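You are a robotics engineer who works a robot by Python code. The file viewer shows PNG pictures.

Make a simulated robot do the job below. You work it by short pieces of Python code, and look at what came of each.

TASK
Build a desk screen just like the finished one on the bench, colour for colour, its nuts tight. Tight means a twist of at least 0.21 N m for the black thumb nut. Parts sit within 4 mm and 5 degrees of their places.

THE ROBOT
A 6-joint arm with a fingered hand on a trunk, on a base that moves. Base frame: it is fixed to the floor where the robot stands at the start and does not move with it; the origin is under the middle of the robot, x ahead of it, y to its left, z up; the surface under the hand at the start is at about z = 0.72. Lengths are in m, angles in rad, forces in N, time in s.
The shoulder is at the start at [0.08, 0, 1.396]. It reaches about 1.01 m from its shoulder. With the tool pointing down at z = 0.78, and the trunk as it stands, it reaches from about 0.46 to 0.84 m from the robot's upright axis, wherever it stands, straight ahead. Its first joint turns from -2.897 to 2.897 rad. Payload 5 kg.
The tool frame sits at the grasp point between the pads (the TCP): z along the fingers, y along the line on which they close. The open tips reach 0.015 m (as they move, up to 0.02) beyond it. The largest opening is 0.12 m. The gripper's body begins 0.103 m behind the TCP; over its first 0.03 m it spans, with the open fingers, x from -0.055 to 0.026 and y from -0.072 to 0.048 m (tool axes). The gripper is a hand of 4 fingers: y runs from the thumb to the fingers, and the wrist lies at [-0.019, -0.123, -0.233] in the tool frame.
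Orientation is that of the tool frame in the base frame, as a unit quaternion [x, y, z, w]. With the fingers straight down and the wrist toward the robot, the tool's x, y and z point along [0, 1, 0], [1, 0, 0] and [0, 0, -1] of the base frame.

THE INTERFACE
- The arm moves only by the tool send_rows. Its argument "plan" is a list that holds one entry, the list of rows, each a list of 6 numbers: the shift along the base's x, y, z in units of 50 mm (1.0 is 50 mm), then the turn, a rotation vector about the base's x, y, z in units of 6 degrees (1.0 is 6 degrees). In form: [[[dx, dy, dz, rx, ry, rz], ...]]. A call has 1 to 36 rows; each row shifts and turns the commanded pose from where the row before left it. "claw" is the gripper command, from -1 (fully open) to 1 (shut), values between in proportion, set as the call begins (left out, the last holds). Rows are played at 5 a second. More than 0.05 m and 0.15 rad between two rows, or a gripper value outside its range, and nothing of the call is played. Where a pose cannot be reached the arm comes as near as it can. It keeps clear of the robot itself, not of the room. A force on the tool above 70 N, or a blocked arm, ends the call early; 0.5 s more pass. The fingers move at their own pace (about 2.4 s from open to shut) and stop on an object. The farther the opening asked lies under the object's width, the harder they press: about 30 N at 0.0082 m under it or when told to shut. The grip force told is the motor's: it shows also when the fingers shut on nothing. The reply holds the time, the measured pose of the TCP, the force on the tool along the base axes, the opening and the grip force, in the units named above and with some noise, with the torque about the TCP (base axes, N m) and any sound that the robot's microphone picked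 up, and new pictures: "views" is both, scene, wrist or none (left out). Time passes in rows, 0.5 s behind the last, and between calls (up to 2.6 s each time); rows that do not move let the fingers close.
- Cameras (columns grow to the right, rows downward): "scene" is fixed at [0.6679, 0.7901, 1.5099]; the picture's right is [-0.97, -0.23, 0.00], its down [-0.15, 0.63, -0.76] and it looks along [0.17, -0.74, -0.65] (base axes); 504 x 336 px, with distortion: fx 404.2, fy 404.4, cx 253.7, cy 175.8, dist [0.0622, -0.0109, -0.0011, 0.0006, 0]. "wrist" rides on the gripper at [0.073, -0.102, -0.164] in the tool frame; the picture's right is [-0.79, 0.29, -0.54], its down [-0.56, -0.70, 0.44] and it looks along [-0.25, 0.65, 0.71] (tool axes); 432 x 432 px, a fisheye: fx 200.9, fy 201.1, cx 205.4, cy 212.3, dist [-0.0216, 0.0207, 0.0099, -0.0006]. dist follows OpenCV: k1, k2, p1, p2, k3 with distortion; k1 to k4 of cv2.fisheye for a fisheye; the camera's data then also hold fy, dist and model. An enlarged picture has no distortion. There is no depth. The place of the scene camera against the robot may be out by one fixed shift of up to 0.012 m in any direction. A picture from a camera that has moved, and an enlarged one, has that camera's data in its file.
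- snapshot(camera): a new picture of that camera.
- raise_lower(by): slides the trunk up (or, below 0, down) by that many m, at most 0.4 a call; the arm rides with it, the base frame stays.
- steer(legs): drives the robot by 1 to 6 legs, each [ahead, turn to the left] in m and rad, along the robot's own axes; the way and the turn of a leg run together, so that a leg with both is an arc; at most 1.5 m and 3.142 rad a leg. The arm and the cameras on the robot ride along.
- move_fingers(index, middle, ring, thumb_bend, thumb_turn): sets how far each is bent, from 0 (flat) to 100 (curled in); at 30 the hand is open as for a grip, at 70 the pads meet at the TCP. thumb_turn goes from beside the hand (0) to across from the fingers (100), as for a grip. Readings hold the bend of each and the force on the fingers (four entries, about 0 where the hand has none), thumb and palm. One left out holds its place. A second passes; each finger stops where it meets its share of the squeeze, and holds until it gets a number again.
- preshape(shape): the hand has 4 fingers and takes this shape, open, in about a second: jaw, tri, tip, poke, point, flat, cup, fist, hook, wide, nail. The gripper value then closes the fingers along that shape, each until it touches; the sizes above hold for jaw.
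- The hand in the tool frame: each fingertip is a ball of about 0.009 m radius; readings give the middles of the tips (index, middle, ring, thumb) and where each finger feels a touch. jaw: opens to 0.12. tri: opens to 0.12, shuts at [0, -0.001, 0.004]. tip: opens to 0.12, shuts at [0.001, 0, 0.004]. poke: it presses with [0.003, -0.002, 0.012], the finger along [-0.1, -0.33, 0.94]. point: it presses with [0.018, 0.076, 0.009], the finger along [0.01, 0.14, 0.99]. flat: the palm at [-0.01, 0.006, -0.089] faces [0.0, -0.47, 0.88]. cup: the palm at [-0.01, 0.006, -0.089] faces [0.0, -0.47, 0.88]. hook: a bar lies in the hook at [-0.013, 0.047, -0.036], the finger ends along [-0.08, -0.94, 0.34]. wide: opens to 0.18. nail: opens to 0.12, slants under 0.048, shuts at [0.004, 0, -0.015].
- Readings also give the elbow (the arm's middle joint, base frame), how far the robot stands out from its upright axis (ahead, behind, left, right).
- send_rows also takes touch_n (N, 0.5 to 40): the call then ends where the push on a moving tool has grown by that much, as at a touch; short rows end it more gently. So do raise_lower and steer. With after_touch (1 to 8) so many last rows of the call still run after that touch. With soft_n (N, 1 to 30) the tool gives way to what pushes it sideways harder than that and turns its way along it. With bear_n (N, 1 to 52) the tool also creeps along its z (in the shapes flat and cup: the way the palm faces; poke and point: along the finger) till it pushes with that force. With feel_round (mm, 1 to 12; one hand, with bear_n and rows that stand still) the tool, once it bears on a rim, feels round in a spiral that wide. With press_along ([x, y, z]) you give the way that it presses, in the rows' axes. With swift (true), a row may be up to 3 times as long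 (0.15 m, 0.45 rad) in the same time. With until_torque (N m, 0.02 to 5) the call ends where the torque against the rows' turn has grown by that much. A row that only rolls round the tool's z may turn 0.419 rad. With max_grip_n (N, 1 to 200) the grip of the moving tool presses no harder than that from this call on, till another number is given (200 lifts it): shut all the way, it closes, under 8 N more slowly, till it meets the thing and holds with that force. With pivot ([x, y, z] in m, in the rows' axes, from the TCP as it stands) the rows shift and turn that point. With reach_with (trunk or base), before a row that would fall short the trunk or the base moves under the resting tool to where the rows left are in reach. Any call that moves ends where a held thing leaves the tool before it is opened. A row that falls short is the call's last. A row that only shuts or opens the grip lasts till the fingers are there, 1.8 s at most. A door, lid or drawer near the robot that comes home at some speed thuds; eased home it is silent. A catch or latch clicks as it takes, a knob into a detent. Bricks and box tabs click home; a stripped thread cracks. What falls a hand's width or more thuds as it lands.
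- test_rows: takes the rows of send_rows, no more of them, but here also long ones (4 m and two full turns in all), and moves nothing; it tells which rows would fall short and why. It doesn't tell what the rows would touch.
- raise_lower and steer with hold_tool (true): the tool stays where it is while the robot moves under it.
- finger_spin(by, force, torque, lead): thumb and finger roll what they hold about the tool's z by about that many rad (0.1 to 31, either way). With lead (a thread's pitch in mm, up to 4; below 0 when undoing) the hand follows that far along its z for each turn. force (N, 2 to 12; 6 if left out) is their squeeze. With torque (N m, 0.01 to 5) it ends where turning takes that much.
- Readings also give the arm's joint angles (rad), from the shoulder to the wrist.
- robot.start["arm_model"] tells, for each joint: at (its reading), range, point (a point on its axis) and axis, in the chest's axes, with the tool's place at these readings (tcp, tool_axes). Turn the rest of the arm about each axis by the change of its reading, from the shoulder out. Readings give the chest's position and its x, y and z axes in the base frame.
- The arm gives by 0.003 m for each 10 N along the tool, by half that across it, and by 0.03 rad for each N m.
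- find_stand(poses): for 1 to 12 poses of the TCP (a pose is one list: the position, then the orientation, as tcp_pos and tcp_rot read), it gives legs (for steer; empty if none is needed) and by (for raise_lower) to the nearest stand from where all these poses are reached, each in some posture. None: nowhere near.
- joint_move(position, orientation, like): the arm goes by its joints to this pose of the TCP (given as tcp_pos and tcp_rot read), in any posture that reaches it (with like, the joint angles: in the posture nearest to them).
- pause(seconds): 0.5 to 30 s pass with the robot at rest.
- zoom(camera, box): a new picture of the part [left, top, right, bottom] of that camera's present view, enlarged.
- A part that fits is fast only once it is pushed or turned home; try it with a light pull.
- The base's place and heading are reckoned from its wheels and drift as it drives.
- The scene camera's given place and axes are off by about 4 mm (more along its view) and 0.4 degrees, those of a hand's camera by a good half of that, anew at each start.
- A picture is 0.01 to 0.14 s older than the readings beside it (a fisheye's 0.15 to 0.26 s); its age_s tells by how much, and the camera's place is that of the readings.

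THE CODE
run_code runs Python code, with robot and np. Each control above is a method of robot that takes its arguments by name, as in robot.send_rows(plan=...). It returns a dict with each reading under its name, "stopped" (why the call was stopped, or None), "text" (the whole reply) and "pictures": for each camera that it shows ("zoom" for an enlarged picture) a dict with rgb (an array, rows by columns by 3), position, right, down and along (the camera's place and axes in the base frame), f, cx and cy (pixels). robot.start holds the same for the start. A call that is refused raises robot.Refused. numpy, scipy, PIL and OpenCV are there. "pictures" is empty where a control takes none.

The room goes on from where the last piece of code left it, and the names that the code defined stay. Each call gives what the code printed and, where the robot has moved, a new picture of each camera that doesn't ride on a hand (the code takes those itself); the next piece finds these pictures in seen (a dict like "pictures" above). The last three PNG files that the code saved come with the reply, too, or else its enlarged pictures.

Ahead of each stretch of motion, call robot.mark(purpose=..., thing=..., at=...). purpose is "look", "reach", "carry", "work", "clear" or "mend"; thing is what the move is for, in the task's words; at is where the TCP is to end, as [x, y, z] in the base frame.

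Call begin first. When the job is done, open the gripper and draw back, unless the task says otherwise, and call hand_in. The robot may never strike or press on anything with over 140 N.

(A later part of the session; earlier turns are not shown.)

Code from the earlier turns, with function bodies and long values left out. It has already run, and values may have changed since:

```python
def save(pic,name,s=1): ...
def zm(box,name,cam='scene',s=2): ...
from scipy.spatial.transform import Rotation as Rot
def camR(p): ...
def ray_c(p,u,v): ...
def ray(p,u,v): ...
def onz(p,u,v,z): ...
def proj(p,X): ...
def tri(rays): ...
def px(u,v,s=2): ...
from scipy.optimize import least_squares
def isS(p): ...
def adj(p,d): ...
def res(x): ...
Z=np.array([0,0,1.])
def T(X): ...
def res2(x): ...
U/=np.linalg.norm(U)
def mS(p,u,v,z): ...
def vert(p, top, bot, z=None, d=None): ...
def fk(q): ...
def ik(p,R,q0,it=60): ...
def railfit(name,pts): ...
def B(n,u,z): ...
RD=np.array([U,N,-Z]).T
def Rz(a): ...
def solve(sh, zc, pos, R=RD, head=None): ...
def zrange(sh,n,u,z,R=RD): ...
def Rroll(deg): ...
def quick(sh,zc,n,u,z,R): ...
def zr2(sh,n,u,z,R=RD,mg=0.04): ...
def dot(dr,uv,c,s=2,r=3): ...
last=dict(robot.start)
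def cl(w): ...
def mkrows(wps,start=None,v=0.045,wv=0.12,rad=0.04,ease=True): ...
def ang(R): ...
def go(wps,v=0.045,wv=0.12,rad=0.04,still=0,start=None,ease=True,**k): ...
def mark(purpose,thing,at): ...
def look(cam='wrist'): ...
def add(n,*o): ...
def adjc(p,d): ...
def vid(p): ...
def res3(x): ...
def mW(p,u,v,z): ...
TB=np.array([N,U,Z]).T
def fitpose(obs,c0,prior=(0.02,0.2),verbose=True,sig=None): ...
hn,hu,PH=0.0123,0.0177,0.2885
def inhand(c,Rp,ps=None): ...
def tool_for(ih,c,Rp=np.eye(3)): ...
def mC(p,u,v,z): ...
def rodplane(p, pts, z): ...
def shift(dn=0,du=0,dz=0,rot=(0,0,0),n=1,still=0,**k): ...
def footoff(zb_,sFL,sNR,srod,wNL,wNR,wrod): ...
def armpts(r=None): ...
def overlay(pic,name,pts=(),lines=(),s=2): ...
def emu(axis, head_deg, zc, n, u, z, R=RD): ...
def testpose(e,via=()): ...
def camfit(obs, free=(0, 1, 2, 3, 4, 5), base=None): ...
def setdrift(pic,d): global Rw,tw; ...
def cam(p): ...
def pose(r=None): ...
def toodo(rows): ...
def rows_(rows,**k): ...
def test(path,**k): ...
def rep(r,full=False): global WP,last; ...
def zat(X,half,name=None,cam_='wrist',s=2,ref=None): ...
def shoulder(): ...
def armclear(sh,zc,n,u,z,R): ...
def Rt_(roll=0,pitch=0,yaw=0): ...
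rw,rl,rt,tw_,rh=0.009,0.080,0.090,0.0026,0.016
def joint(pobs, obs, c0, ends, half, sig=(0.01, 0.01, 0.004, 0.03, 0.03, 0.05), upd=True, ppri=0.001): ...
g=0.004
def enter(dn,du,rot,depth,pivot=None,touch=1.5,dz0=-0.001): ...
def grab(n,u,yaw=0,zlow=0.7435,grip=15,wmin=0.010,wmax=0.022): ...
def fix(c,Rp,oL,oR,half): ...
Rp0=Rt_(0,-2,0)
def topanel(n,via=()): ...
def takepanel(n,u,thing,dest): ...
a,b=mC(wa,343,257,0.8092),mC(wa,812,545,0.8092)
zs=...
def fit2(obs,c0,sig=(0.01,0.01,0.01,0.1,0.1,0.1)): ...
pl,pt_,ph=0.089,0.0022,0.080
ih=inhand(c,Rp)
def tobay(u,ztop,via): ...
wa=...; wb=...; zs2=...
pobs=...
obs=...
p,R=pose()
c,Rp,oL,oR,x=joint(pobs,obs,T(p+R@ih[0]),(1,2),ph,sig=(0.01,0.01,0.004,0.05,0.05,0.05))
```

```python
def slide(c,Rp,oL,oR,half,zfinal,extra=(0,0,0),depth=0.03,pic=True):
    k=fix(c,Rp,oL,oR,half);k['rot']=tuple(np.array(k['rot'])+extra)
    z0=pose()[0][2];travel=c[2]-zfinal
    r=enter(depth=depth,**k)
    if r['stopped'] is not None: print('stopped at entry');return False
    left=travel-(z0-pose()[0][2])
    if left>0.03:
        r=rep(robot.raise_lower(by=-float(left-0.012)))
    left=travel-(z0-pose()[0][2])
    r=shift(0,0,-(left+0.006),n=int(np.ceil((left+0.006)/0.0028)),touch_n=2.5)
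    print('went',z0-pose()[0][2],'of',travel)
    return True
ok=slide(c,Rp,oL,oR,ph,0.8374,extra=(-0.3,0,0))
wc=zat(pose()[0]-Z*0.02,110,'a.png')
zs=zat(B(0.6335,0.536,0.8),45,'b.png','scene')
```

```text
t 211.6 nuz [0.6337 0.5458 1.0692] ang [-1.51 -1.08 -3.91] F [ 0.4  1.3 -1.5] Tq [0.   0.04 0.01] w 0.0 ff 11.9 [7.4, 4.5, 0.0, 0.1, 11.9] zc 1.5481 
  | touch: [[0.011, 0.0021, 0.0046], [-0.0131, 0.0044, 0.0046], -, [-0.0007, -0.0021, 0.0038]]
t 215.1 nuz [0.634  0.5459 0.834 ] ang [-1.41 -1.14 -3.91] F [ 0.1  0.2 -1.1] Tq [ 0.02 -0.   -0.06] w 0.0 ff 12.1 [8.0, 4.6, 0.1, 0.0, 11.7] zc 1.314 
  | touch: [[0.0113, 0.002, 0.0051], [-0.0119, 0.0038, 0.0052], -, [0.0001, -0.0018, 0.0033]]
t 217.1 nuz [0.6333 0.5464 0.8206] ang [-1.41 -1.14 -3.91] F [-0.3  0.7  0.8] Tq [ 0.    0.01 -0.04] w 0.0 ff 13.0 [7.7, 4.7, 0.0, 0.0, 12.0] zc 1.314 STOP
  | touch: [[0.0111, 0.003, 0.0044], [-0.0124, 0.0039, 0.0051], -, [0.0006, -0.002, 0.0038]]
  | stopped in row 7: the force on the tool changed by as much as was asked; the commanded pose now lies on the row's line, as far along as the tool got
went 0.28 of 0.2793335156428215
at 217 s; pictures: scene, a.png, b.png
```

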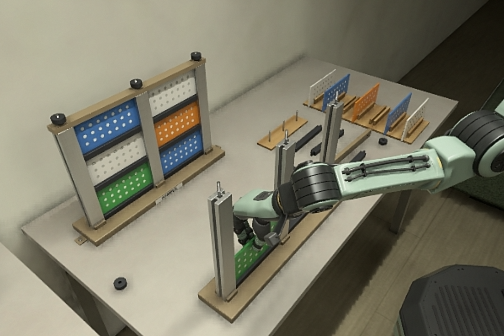

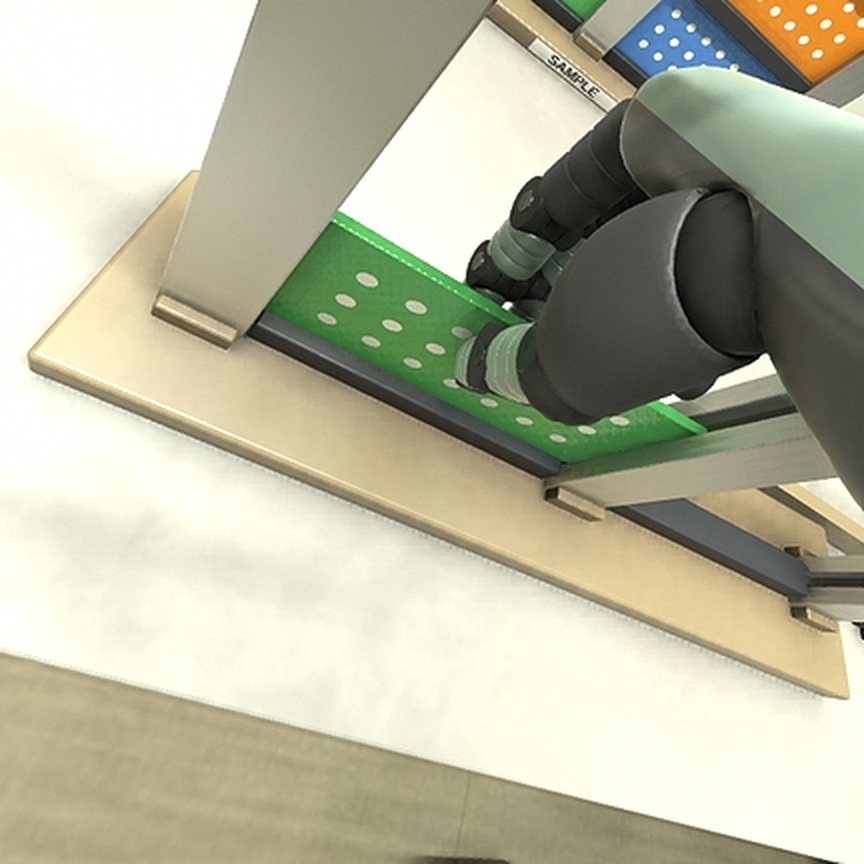

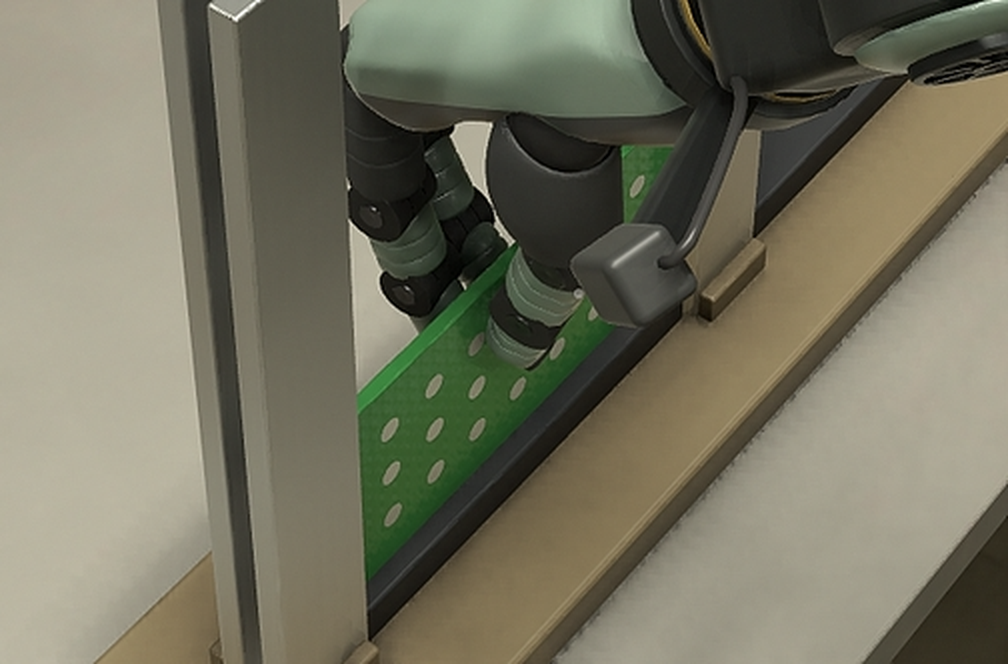

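```python
def release(thing,w):
    p,R=pose();mark('clear',thing,p+Z*0.05)
    rows_([[0]*6],claw=cl(w))
def front(u_end=0.15,up=0.045):
    p,R=pose();t=T(p);z=max(t[2]+up+0.015,0.88)
    v=[(p+Z*up,R),(B(0.545,t[1]-0.005,z),RD)]
    if t[1]-u_end>0.05: v.append((B(0.545,u_end,0.89),RD))
    return v
def topanel(n,thing,via=()):
    path=list(via)+[(B(n,-0.251,0.875),Rp0),(B(n,-0.251,0.838),Rp0)]
    if not test(path,v=0.045,rad=0.035): return False
    mark('reach',thing,B(n,-0.251,0.792))
    go(path,v=0.045,rad=0.035,claw=cl(0.022),still=3);return True
release('green panel',0.022)
if topanel(0.871,'blue panel',front()):
    wa=zat(B(0.871,-0.23,0.80),90,'a.png')
```

```text
t 218.6 nuz [0.6334 0.5464 0.8203] ang [-1.31 -1.2  -3.81] F [-0.3 -0.9 -0.2] Tq [-0.   -0.01  0.02] w 0.0211 ff 0.0 [0.0, 0.0, 0.0, 0.0, 0.0] zc 1.314 
  | mean F nuz [ 0.02 -0.23  0.31]
t 225.0 nuz [ 0.8714 -0.253   0.8374] ang [-0.22 -1.63  0.26] F [ 0.7 -0.3 -0.3] Tq [0.01 0.   0.  ] w 0.0211 ff 0.0 [0.1, 0.0, 0.0, 0.0, 0.0] zc 1.314 
  | mean F nuz [ 0.1  -0.14 -0.12]
at 225 s; pictures: scene, a.png
```

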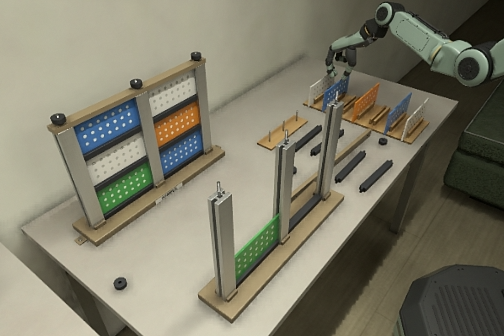

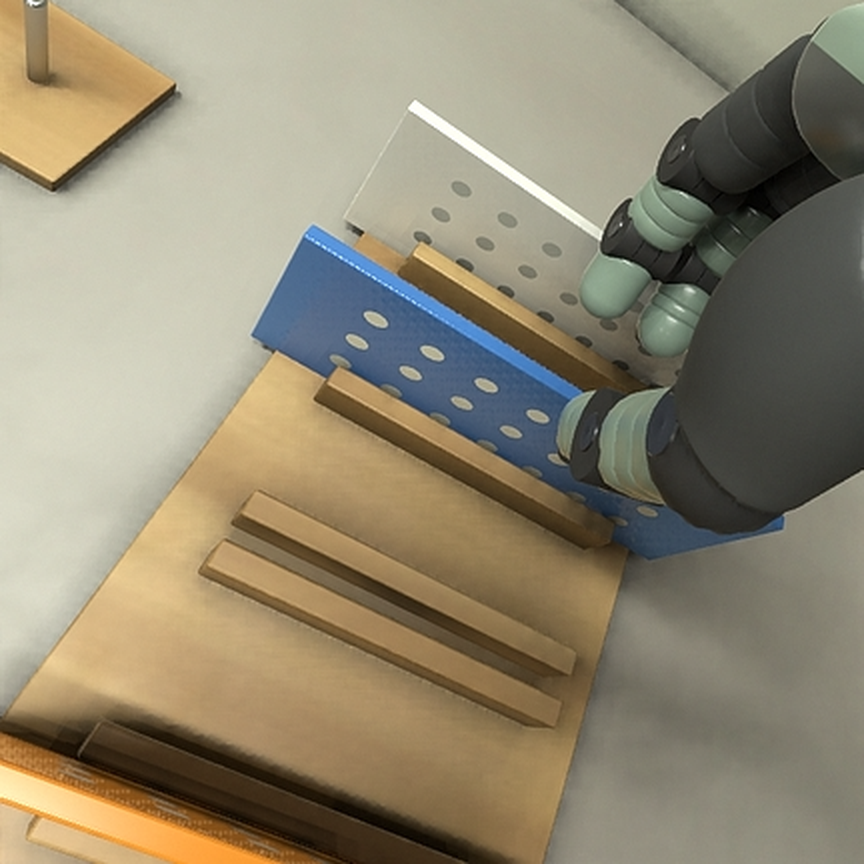

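```python
a,b=mC(wa,309,230,0.8092),mC(wa,783,524,0.8092);print(a,b)
def liftpanel(a,b,thing,dest,grip=14):
    if takepanel((a[0]+b[0])/2+0.0008,(a[1]+b[1])/2,thing,dest):
        rep(robot.raise_lower(by=float(1.55-last['chest position'][2])))
        rep(robot.pause(seconds=0.5))
        return True
if liftpanel(a,b,'blue panel',B(0.634,0.336,0.82)):
    wa=zat(pose()[0]-Z*0.02,110,'a.png')
```

```text
[ 0.8699 -0.1633  0.8092] [ 0.8698 -0.3406  0.8092]
t 226.2 nuz [ 0.87   -0.2521  0.7902] ang [-0.22 -1.63  0.26] F [ 0.2 -0.8 -0.6] Tq [ 0.03 -0.02  0.  ] w 0.0211 ff 0.0 [0.0, 0.1, 0.1, 0.0, 0.0] zc 1.314 
t 227.9 nuz [ 0.8703 -0.2521  0.7902] ang [-0.19 -1.78  0.19] F [0.4 0.3 0. ] Tq [ 0.02  0.01 -0.03] w 0.002 ff 12.1 [6.9, 3.7, 0.1, 0.1, 10.2] zc 1.314 
  | mean F nuz [ 0.09  0.02 -0.01]
  | touch: [[0.0113, 0.0003, 0.005], [-0.0113, 0.0005, 0.0043], -, [-0.0002, -0.0034, 0.0029]]
[[0.0115, 0.0071, 0.0042], [-0.0118, 0.0084, 0.0042], [-0.0332, -0.007, -0.0733], [-0.0003, -0.0121, 0.0028]]
t 229.0 nuz [ 0.8699 -0.2511  0.8315] ang [-0.25 -1.88  0.1 ] F [-0.1 -0.7 -1.3] Tq [0.02 0.04 0.03] w 0.0019 ff 12.1 [5.8, 4.5, 0.0, 0.0, 10.2] zc 1.314 
  | touch: [[0.0116, 0.0005, 0.0053], [-0.0125, 0.0005, 0.0034], -, [-0.0004, -0.004, 0.003]]
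t 232.5 nuz [ 0.8722 -0.2515  1.0679] ang [-0.28 -1.72  0.1 ] F [-0.3  0.2 -1.6] Tq [-0.01  0.02  0.03] w 0.0011 ff 12.2 [6.2, 4.3, 0.1, 0.0, 10.6] zc 1.5494 
  | touch: [[0.0102, 0.0002, 0.0051], [-0.0122, 0.0007, 0.0037], -, [-0.0003, -0.0042, 0.0039]]
t 233.0 nuz [ 0.8721 -0.2517  1.0684] ang [-0.28 -1.72  0.1 ] F [-0.1 -0.3 -0.7] Tq [-0.02  0.02 -0.01] w 0.0011 ff 12.2 [6.2, 4.4, 0.1, 0.0, 10.6] zc 1.5495 
  | mean F nuz [-0.52  0.11 -1.03]
  | touch: [[0.0107, -0.001, 0.0055], [-0.0124, 0.0015, 0.0038], -, [0.0009, -0.0038, 0.0046]]
at 233 s; pictures: scene, a.png
```

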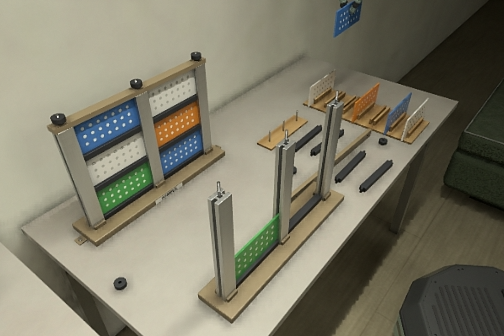

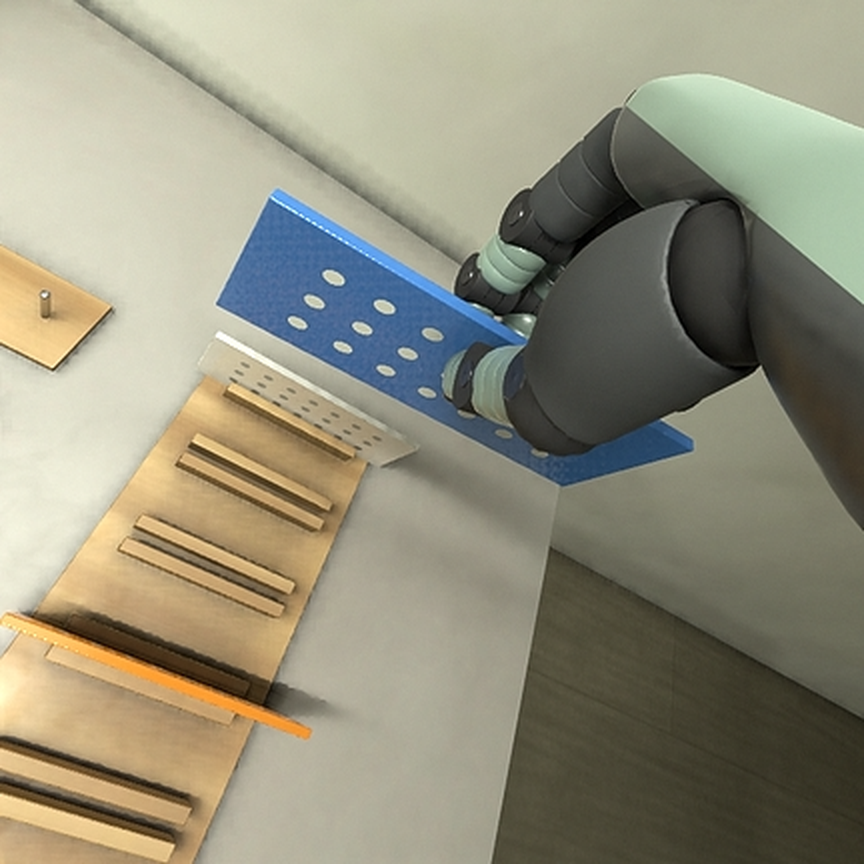

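```python
def panelfit(wa,TLn,TLf,BL,BR,TR,d1,d3):
    global ih
    p,R=pose()
    c,Rp=fit2([((-pt_,pl,0),wa,*TLn),((pt_,pl,0),wa,*TLf),((-pt_,pl,-ph),wa,*BL),((-pt_,-pl,-ph),wa,*BR),((-pt_,-pl,0),wa,*TR),((-pt_,0.06,-0.02),wa,*d1),((-pt_,0.06,-0.06),wa,*d3)],T(p)+[0,0,0.018])
    ih=inhand(c,Rp)
def baypics(bay):
    global wa,wb,zs2
    u=0.336 if bay=='R' else 0.536
    wa=zat(B(0.6335,u+0.089,1.045),28,'a.png')
    wb=zat(B(0.6335,u-0.081,1.04),22,'b.png')
    zs2=zat(B(0.6335,u+0.03,1.055),48 if bay=='L' else 36,'c.png','scene')
panelfit(wa,(269,197),(276,189),(216,302),(561,487),(693,450),(333,278),(297,323))
if tobay(0.3362,1.117,[(0.76,0.08)]): baypics('R')
```

```text
centre [ 0.867  -0.2522  1.0838] lean [-0.9   0.56  2.07] scene shift [0. 0. 0.] res [0.5 0.4 1.7 0.6 0.8 0.9 1.1]
[0.639  0.3368 1.1016] [ 0.5812 -2.2782 -1.9865]
t 237.5 nuz [0.6371 0.3365 1.1   ] ang [ 0.3  -2.51 -1.91] F [-0.4  0.6 -0.7] Tq [-0.   -0.02 -0.03] w 0.001 ff 12.3 [6.2, 4.3, 0.0, 0.1, 10.4] zc 1.5487 
  | mean F nuz [-0.01  0.   -0.96]
  | touch: [[0.0112, 0.0017, 0.005], [-0.0121, 0.0019, 0.004], -, [0.0016, -0.0044, 0.0035]]
at 238 s; pictures: scene, a.png, b.png, c.png
```

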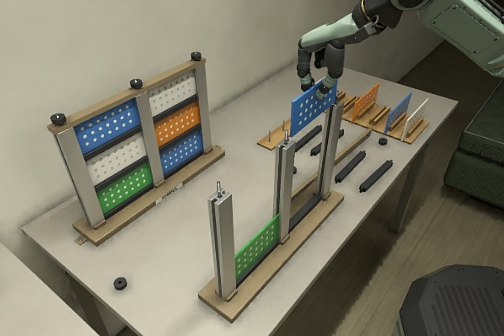

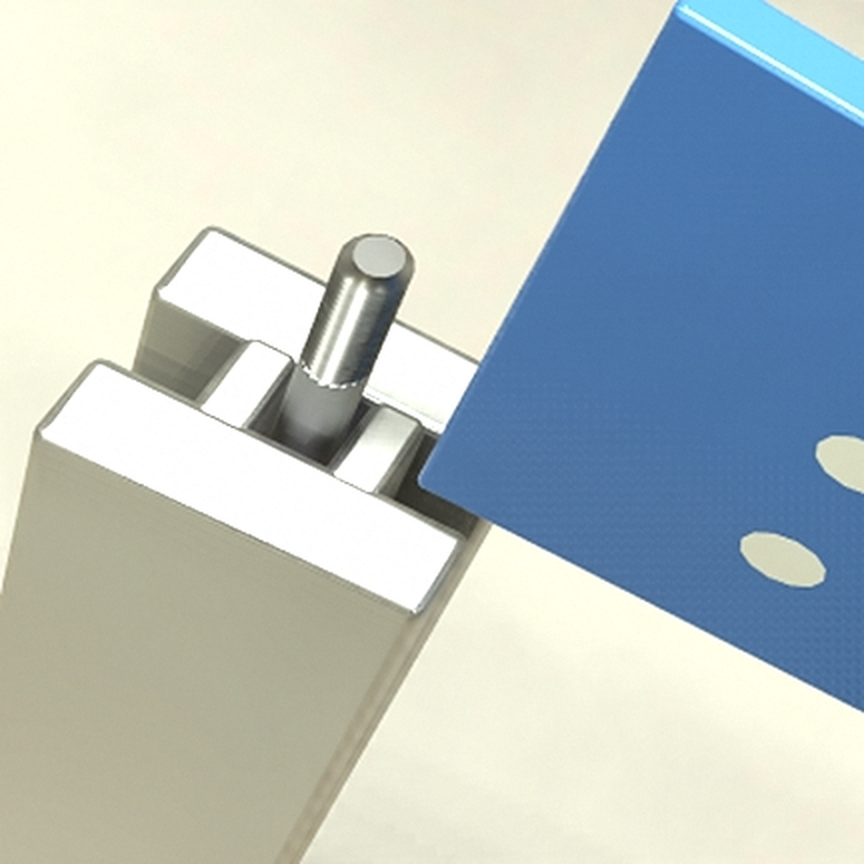

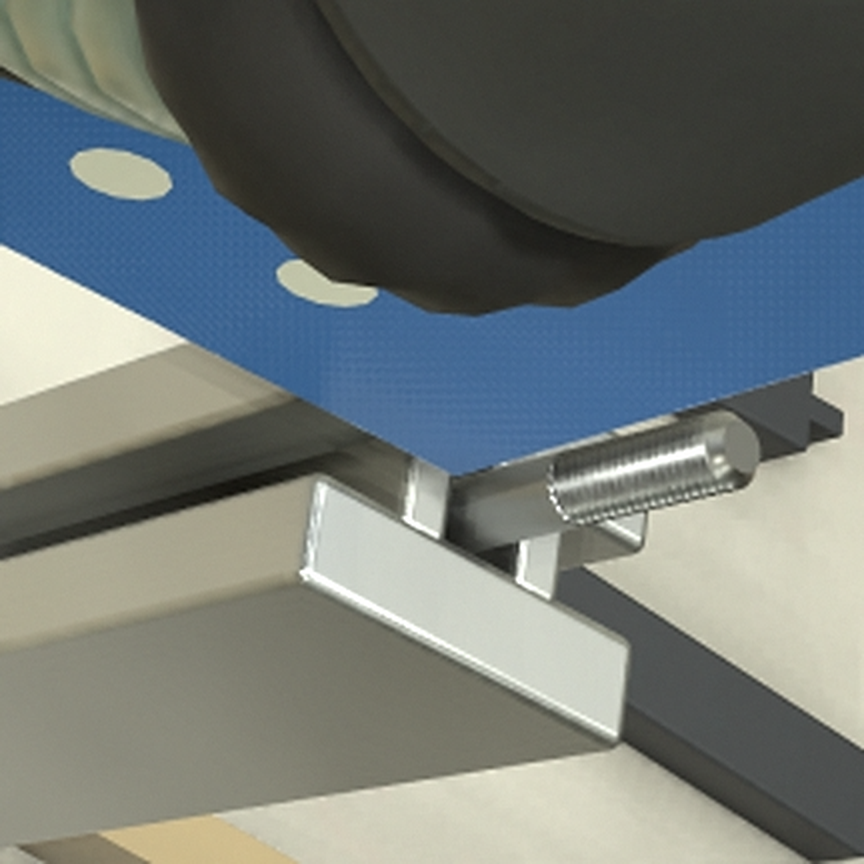

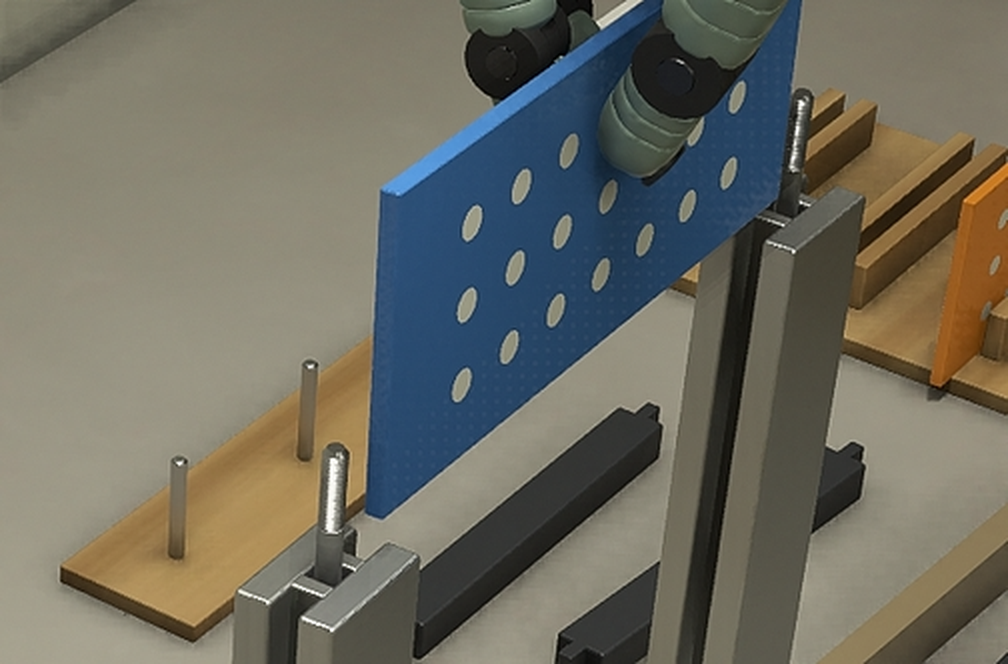

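```python
def postobs(kL,kR,A,Bq,SL,SR):
    mA=[(hn,hu),(g,hu),(-g,hu),(-hn,hu),(-hn,-hu),(-g,-hu)];mB=[(-g,hu),(-hn,hu),(-hn,-hu),(-g,-hu)]
    mSL=[(hn,hu),(-hn,hu),(-hn,-hu),(-g,-hu)];mSR=[(-g,hu),(-hn,hu),(-hn,-hu),(-g,-hu)]
    o=[]
    for k,ms,pic,uv in [(kL,mA,wa,A),(kR,mB,wb,Bq),(kL,mSL,zs2,SL),(kR,mSR,zs2,SR)]:
        o+=[(k,m,pic,*q) for m,q in zip(ms,uv) if q]
    return o
pobs=postobs(2,3,[(209,224),(152,291),(100,357),(34,433),(415,618),(463,537)],[(317,473),(298,577),(619,748),(631,643)],[(235,589),(331,632),(420,556),(388,542)],[(765,241),(795,253),(866,197),(835,187)])
obs=[((-pt_,pl,-ph),wa,419,485),((-pt_,pl,0),wa,674,10),((-pt_,.06,-.06),wa,783,559),((-pt_,-pl,-ph),wb,454,474),((-pt_,-.06,-.06),wb,327,282),((-pt_,-.04,-.06),wb,121,174),
 ((-pt_,pl,0),zs2,398,196),((pt_,pl,0),zs2,380,189),((-pt_,pl,-ph),zs2,383,519),((pt_,pl,-ph),zs2,365,513),((-pt_,-pl,-ph),zs2,778,203),((-pt_,.06,-.02),zs2,473,223),((-pt_,.06,-.06),zs2,461,385),((-pt_,-.06,-.04),zs2,738,97),((-pt_,-.06,-.06),zs2,729,173)]
def doslide(pobs,obs,ends,half,zfinal,**k):
    p,R=pose();c,Rp,oL,oR,x=joint(pobs,obs,T(p+R@ih[0]),ends,half,sig=(0.01,0.01,0.004,0.05,0.05,0.05))
    if max(np.abs(oL[:2]).max(),np.abs(oR[:2]).max())<0.005 and min(oL[2],oR[2])>0.002 and np.abs(x[6:9]).max()<0.005:
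        return slide(c,Rp,oL,oR,half,zfinal,**k)
ok=doslide(pobs,obs,(2,3),ph,0.8374)
wc=zat(pose()[0]-Z*0.02,110,'a.png')
```

```text
part [0.6342 0.3344 1.1183] lean [0.51 1.54 0.9 ] cam [ 0.0012 -0.0021  0.0009] [ 0.08  0.16 -0.08] maxres [0.9 0.4 1.2 1.2 0.4 0.6 1.3 1.2 1.1 0.7 2.  1.8 1.1 0.1 0.1 0.8 0.  1.6 1.7 0.8 2.  0.7 0.4 1.  0.5 0.7 0.6 0.4 0.2 0.9 0.6 0.3 1. ]
{2: (array([0.6337, 0.4363]), 1.0), 3: (array([0.6333, 0.2363]), -0.6)}
left end off [-0.0032 -0.0012  0.0093] right end off [-0.     -0.0011  0.0077]
t 240.3 nuz [0.6359 0.3385 1.069 ] ang [-0.15 -3.85 -2.73] F [-0.2  0.4 -1. ] Tq [ 0.03 -0.02 -0.01] w 0.0012 ff 12.0 [6.3, 4.3, 0.0, 0.0, 10.6] zc 1.5487 
  | touch: [[0.0108, 0.001, 0.0051], [-0.0121, 0.0022, 0.0039], -, [0.0004, -0.0044, 0.0025]]
t 243.6 nuz [0.6366 0.3385 0.8323] ang [-0.15 -3.85 -2.67] F [-0.1 -0.4 -0.2] Tq [ 0.04 -0.04  0.  ] w 0.0012 ff 11.5 [6.3, 4.3, 0.0, 0.0, 10.6] zc 1.313 
  | touch: [[0.0111, 0.0015, 0.0056], [-0.0122, 0.0016, 0.0046], -, [0.0002, -0.0036, 0.0027]]
t 245.4 nuz [0.637  0.3381 0.8191] ang [-0.15 -3.85 -2.67] F [ 0.5  0.3 -0.6] Tq [ 0.   -0.01 -0.01] w 0.0012 ff 12.5 [6.3, 4.6, 0.0, 0.0, 10.8] zc 1.313 STOP
  | touch: [[0.0111, 0.0003, 0.0049], [-0.0117, 0.0022, 0.0042], -, [0.0006, -0.0034, 0.0037]]
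  | stopped in row 7: the force on the tool changed by as much as was asked; the commanded pose now lies on the row's line, as far along as the tool got
went 0.2808999999999999 of 0.2809006198833838
at 245 s; pictures: scene, a.png
```

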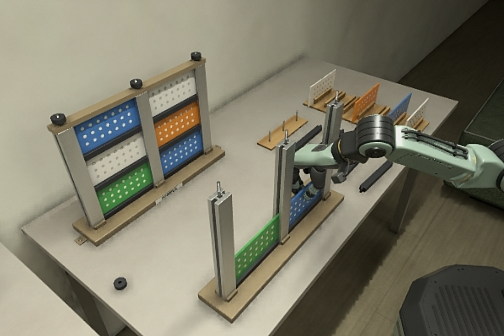

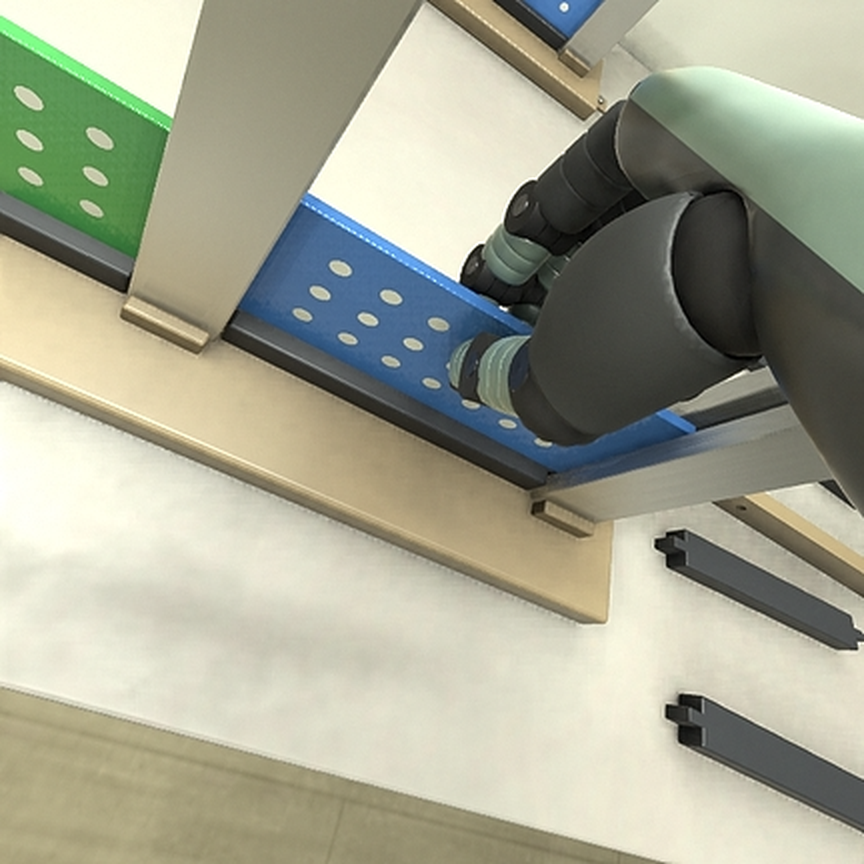

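```python
def torail(n,u,yaw,via,w=0.034):
    Rr=Rt_(0,-0.7,yaw)
    path=list(via)+[(B(n,u,0.82),Rr),(B(n,u,0.768),Rr)]
    if not test(path,v=0.045,rad=0.035): return False
    mark('reach','rail',B(n,u,0.737))
    go(path,v=0.045,rad=0.035,claw=cl(w),still=3);return True
release('blue panel',0.022)
v=front(0.4)+[(B(0.547,0.14,0.87),RD)]
if torail(0.557,0.056,-3.9,v):
    wa=zat(B(0.557,0.08,0.737),90,'a.png')
```

```text
t 246.8 nuz [0.637  0.3381 0.8191] ang [-0.15 -3.85 -2.67] F [-0.2 -0.4  0.4] Tq [ 0.02 -0.    0.01] w 0.024 ff 0.1 [0.0, 0.0, 0.0, 0.0, 0.1] zc 1.313 
  | mean F nuz [-0.11 -0.21 -0.26]
t 250.1 nuz [0.5564 0.0548 0.769 ] ang [-0.24 -0.8  -4.23] F [ 0.1 -0.   0.1] Tq [-0.02  0.02  0.01] w 0.0357 ff 0.1 [0.0, 0.1, 0.0, 0.0, 0.0] zc 1.313 
  | mean F nuz [ 0.03  0.12 -0.18]
at 250 s; pictures: scene, a.png
```

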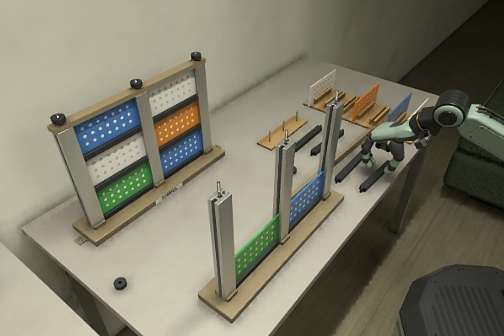

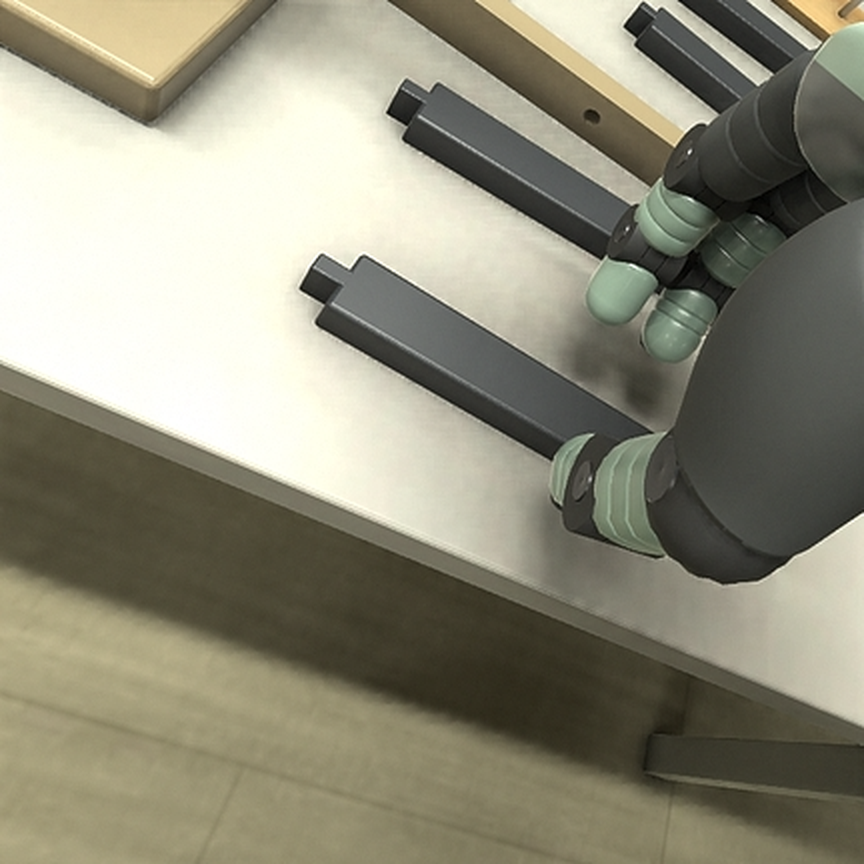

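```python
def railtop(pic,FL,NL,Fe,z):
    a,b,e=[mC(pic,*q,z) for q in(FL,NL,Fe)];d=a-e;d/=np.linalg.norm(d)
    c=(a+b)/2-d*0.080;yw=np.degrees(np.arctan2(-d[0],d[1]));print('rail',c,'yaw',round(yw,2),'width',np.linalg.norm(a-b).round(4));return c,yw
def takerail(c,yw,dest,dn=0.001):
    global zgrab
    y0=ang(pose()[1])[2];d=Rz(np.radians(yw))@np.array([dn,0.005,0])
    if grab(c[0]+d[0],c[1]+d[1],yaw=yw-y0):
        zgrab=pose()[0][2]
        mark('carry','rail',dest)
        shift(0,0,0.05,n=3)
        rep(robot.raise_lower(by=float(1.55-last['chest position'][2])))
        rep(robot.pause(seconds=0.5));return True
c,yw=railtop(wa,(361,254),(327,303),(651,433),0.737)
if takerail(c,yw,B(0.634,0.54,0.853)):
    wa=zat(pose()[0]+U*0.01,100,'a.png')
```

```text
rail [0.5544 0.0515 0.737 ] yaw -3.81 width 0.0181
t 251.2 nuz [0.5554 0.0576 0.7421] ang [-0.14 -0.86 -4.23] F [0.3 1.  0. ] Tq [0.03 0.   0.02] w 0.0357 ff 0.0 [0.1, 0.0, 0.1, 0.0, 0.0] zc 1.313 
t 252.8 nuz [0.5567 0.0577 0.7362] ang [-0.14 -0.86 -4.23] F [-0.1  0.4  2.1] Tq [0.01 0.12 0.01] w 0.0333 ff 0.0 [0.0, 0.0, 0.0, 0.0, 2.4] zc 1.3131 STOP
  | touch: [-, -, -, [0.0035, -0.0308, 0.016]]
  | stopped in row 6: the force on the tool changed by as much as was asked; the commanded pose now lies on the row's line, as far along as the tool got
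t 254.5 nuz [0.5568 0.0577 0.7362] ang [-0.05 -0.92 -4.23] F [ 0.8 -0.6 -0.6] Tq [ 0.01 -0.   -0.03] w 0.0133 ff 15.8 [7.8, 7.2, 0.1, 0.1, 14.9] zc 1.313 
  | touch: [[0.0113, 0.0098, 0.0048], [-0.0112, 0.0104, 0.0035], -, [0.0, -0.0099, 0.0043]]
t 255.6 nuz [0.5553 0.057  0.7858] ang [ 0.21 -0.95 -3.81] F [-0.2 -0.2 -0.2] Tq [ 0.01  0.05 -0.02] w 0.0128 ff 15.3 [7.5, 7.2, 0.1, 0.1, 14.8] zc 1.313 
  | touch: [[0.0108, 0.0099, 0.0063], [-0.0108, 0.0095, 0.0041], -, [0.0001, -0.0096, 0.0046]]
t 259.0 nuz [0.5557 0.0567 1.0226] ang [ 0.17 -0.79 -3.81] F [-0.4 -0.1 -0.4] Tq [-0.03 -0.03  0.01] w 0.0128 ff 15.4 [7.6, 7.3, 0.1, 0.1, 14.9] zc 1.5498 
  | touch: [[0.0107, 0.0101, 0.0047], [-0.0113, 0.01, 0.0039], -, [-0.0002, -0.0099, 0.0044]]
t 259.5 nuz [0.5557 0.0567 1.023 ] ang [ 0.21 -0.95 -3.81] F [0.4 0.2 0.5] Tq [-0.02  0.02 -0.01] w 0.0128 ff 14.9 [7.5, 7.3, 0.0, 0.0, 14.8] zc 1.5498 
  | mean F nuz [-0.15 -0.12 -0.42]
  | touch: [[0.0106, 0.0099, 0.0043], [-0.0102, 0.0099, 0.0045], -, [0.0003, -0.0102, 0.0047]]
at 260 s; pictures: scene, a.png
```

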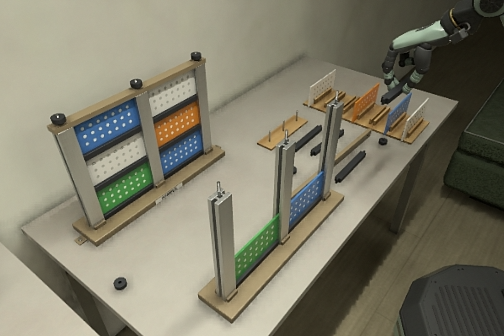

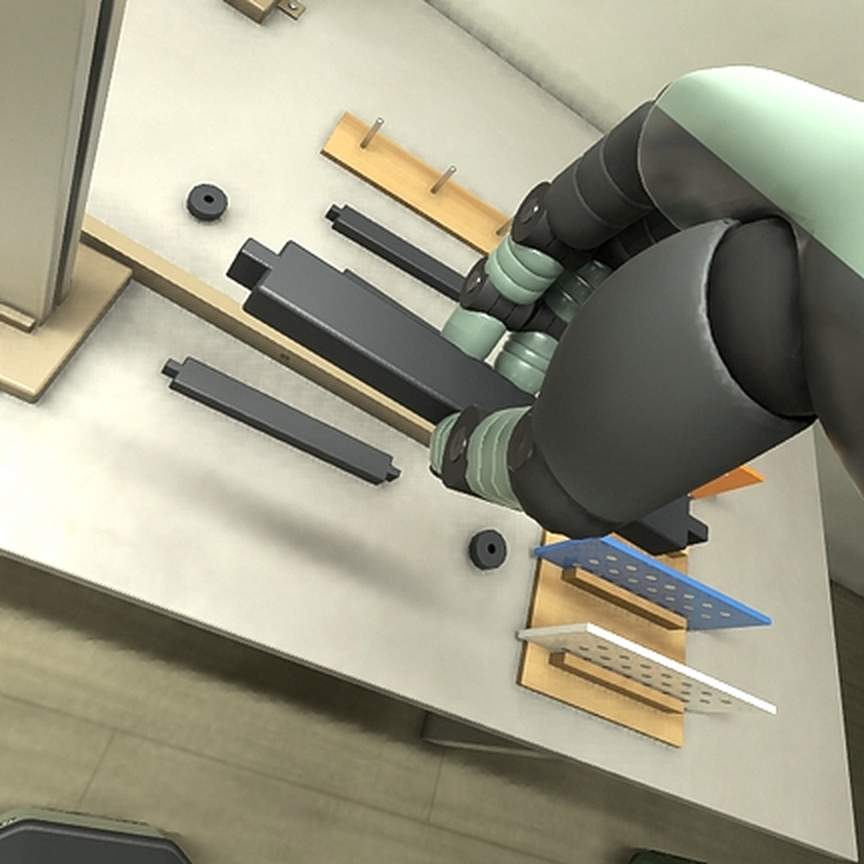

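```python
def railhand(pic,FL,NL,NLb,tF,tNb,NR,tNR,tFR,NRb):
    global ih
    p,R=pose();ms=[(rw,rl,0),(-rw,rl,0),(-rw,rl,-rh),(tw_,rt,0),(-tw_,rt,-rh),(-rw,-rl,0),(-tw_,-rt,0),(tw_,-rt,0),(-rw,-rl,-rh)]
    c,Rp=fit2([(m,pic,*q) for m,q in zip(ms,[FL,NL,NLb,tF,tNb,NR,tNR,tFR,NRb]) if q],T(p)+[0,-0.005,0.737-zgrab],sig=(0.01,0.01,0.0015,0.03,0.02,0.1))
    ih=inhand(c,Rp)
def railpics(bay):
    global wa,wb,zs2
    u=0.336 if bay=='R' else 0.536
    wa=zat(B(0.6335,u+0.089,1.04),30,'a.png')
    wb=zat(B(0.6335,u-0.081,1.035),25,'b.png')
    zs2=zat(B(0.6335,u+0.089,1.04),22 if bay=='L' else 18,'c.png','scene')
railhand(wa,(289,239),(258,289),(243,309),(249,237),(226,274),(686,548),(707,541),(709,527),(654,555))
if tobay(0.5362,1.0535,[(0.575,0.25)]): railpics('L')
```

```text
centre [0.5542 0.0492 1.0229] lean [-0.05 -0.84 -3.49] scene shift [0. 0. 0.] res [1.2 1.6 0.5 0.4 1.3 0.3 1.1 0.4 1.4]
[0.6348 0.5439 1.0536] [ 0.2561 -0.1067 -0.3245]
t 263.4 nuz [0.6329 0.5427 1.0544] ang [ 0.25 -0.03 -0.47] F [ 0.   0.2 -0.6] Tq [ 0.02 -0.02 -0.03] w 0.0127 ff 14.7 [7.4, 7.2, 0.1, 0.0, 14.6] zc 1.5498 
  | mean F nuz [-0.33  0.53 -0.56]
  | touch: [[0.0112, 0.0105, 0.005], [-0.0109, 0.0109, 0.0037], -, [-0.0005, -0.0106, 0.0044]]
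at 263 s; pictures: scene, a.png, b.png, c.png
```

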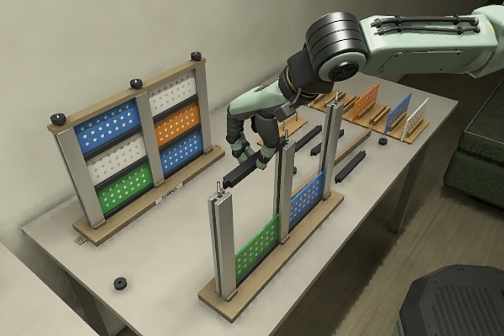

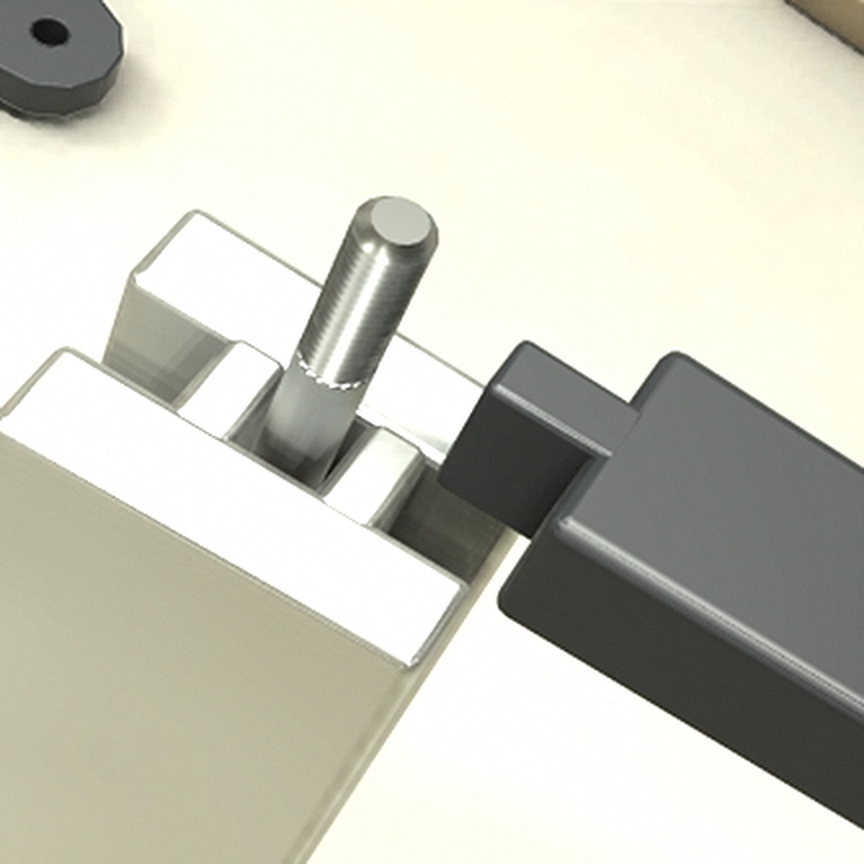

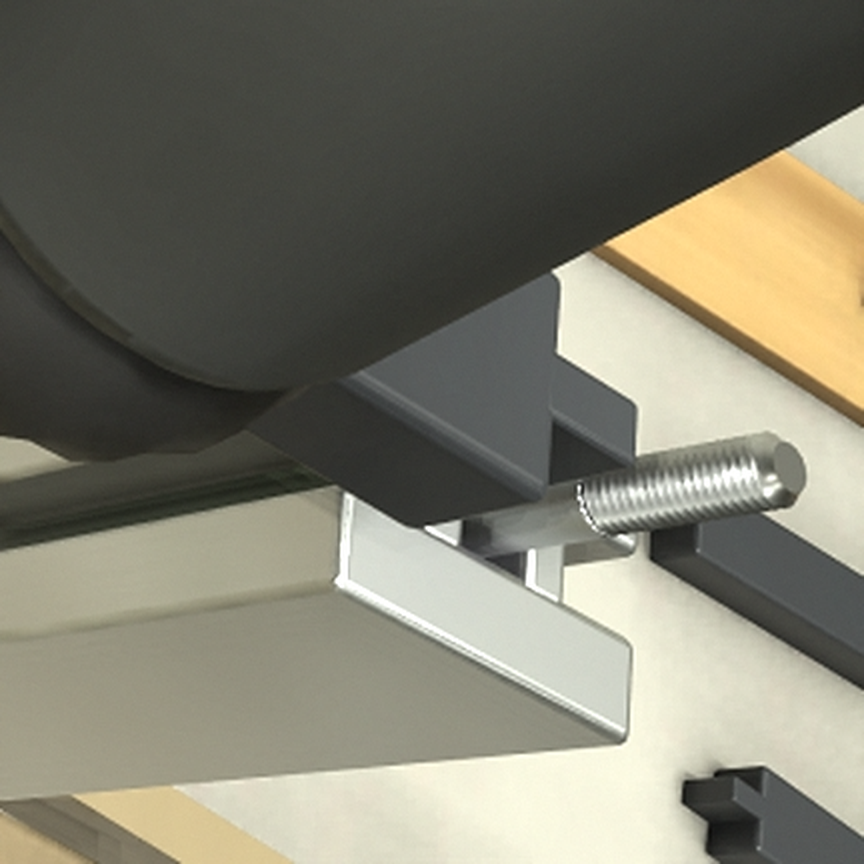

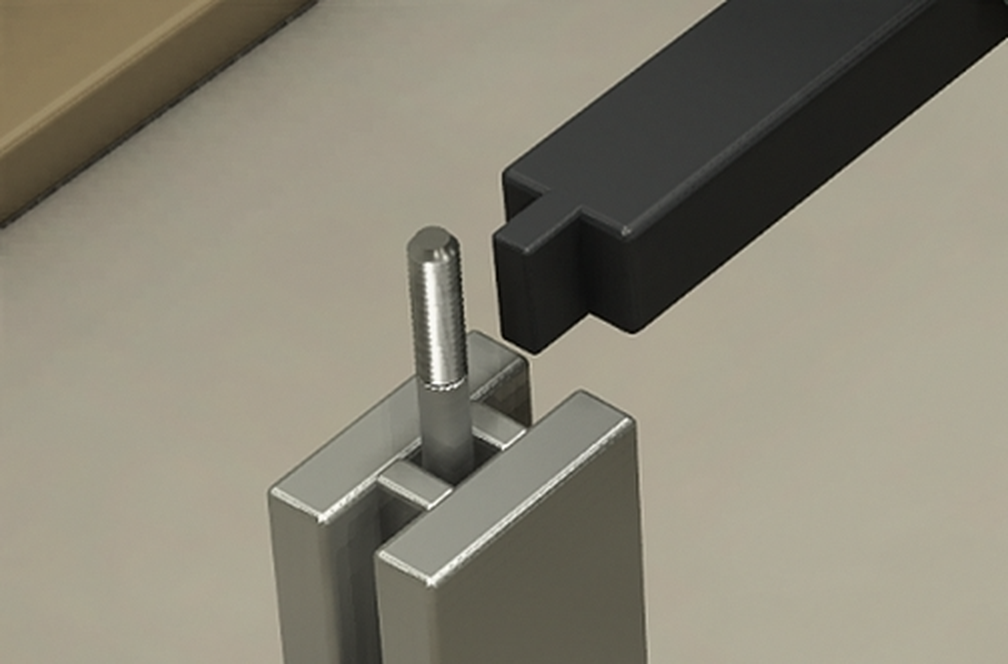

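```python
def railobs(A,Bq,S):
    mA=[(-rw,rl,0),(-rw,rl,-rh),(rw,rl,0),(-tw_,rt,-rh),(tw_,rt,0),(-tw_,rt,0)]
    mB=[(-rw,-rl,0),(-tw_,-rt,0),(tw_,-rt,0),(-rw,-rl,-rh),(rw,-rl,0)]
    mS=[(-rw,rl,0),(-rw,rl,-rh),(rw,rl,0),(-tw_,rt,-rh),(tw_,rt,0)]
    return [(m,pic,*q) for ms,pic,uv in[(mA,wa,A),(mB,wb,Bq),(mS,zs2,S)] for m,q in zip(ms,uv) if q]
pobs=postobs(1,2,[(194,207),(128,277),(64,345),None,(414,669),(472,587)],[(342,487),(334,586),(627,744),(634,643)],[(266,489),(432,588),(636,420),(581,389)],[])
obs=railobs([(558,522),(496,603),(675,348),(436,479),(525,339),(489,388)],[(544,500),(635,463),(638,404),(408,527),(560,278)],[(630,236),(635,335),(502,172),(537,356),(493,234)])
ok=doslide(pobs,obs,(1,2),rh,0.8534,depth=0.024)
wc=zat(pose()[0]-Z*0.02,110,'a.png')
```

```text
part [0.6329 0.5352 1.0547] lean [ 0.06  0.94 -0.04] cam [ 0.0001 -0.0003  0.0012] [-0.03 -0.2   0.1 ] maxres [0.8 2.2 1.8 1.9 0.9 1.1 2.6 1.7 1.2 1.9 1.  2.2 0.9 2.1 1.5 0.8 0.3 0.7 0.8 1.2 0.1 0.6 0.5 0.7 0.9 1.6 0.7 0.6 0.9]
{1: (array([0.6331, 0.636 ]), -0.2), 2: (array([0.6328, 0.4367]), 1.9)}
left end off [-0.0003 -0.0007  0.009 ] right end off [ 0.0002 -0.0014  0.0088]
t 265.7 nuz [0.6356 0.5449 1.0293] ang [ 0.14 -0.63 -0.47] F [-0.7  0.  -0.9] Tq [-0.   -0.01  0.02] w 0.0134 ff 15.6 [8.2, 7.3, 0.0, 0.0, 15.1] zc 1.5498 
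  | touch: [[0.0125, 0.01, 0.0055], [-0.0116, 0.0106, 0.0053], -, [0.0, -0.0092, 0.0035]]
t 268.2 nuz [0.6359 0.5449 0.8657] ang [ 0.11 -0.89 -0.47] F [ 0.5 -0.3 -0.1] Tq [0.   0.   0.03] w 0.0135 ff 15.0 [8.1, 7.5, 0.0, 0.1, 15.3] zc 1.3849 
  | touch: [[0.0113, 0.0101, 0.0038], [-0.0116, 0.01, 0.005], -, [-0.0002, -0.0108, 0.0036]]
t 270.1 nuz [0.6353 0.5445 0.8518] ang [ 0.14 -0.63 -0.32] F [0.2 0.3 0.1] Tq [-0.04  0.   -0.01] w 0.0135 ff 15.2 [7.8, 7.9, 0.0, 0.1, 15.5] zc 1.3849 STOP
  | touch: [[0.0121, 0.01, 0.0037], [-0.012, 0.0102, 0.0043], -, [-0.0003, -0.0109, 0.0045]]
  | stopped in row 7: the force on the tool changed by as much as was asked; the commanded pose now lies on the row's line, as far along as the tool got
went 0.2026 of 0.2012967351927638
at 270 s; pictures: scene, a.png
```

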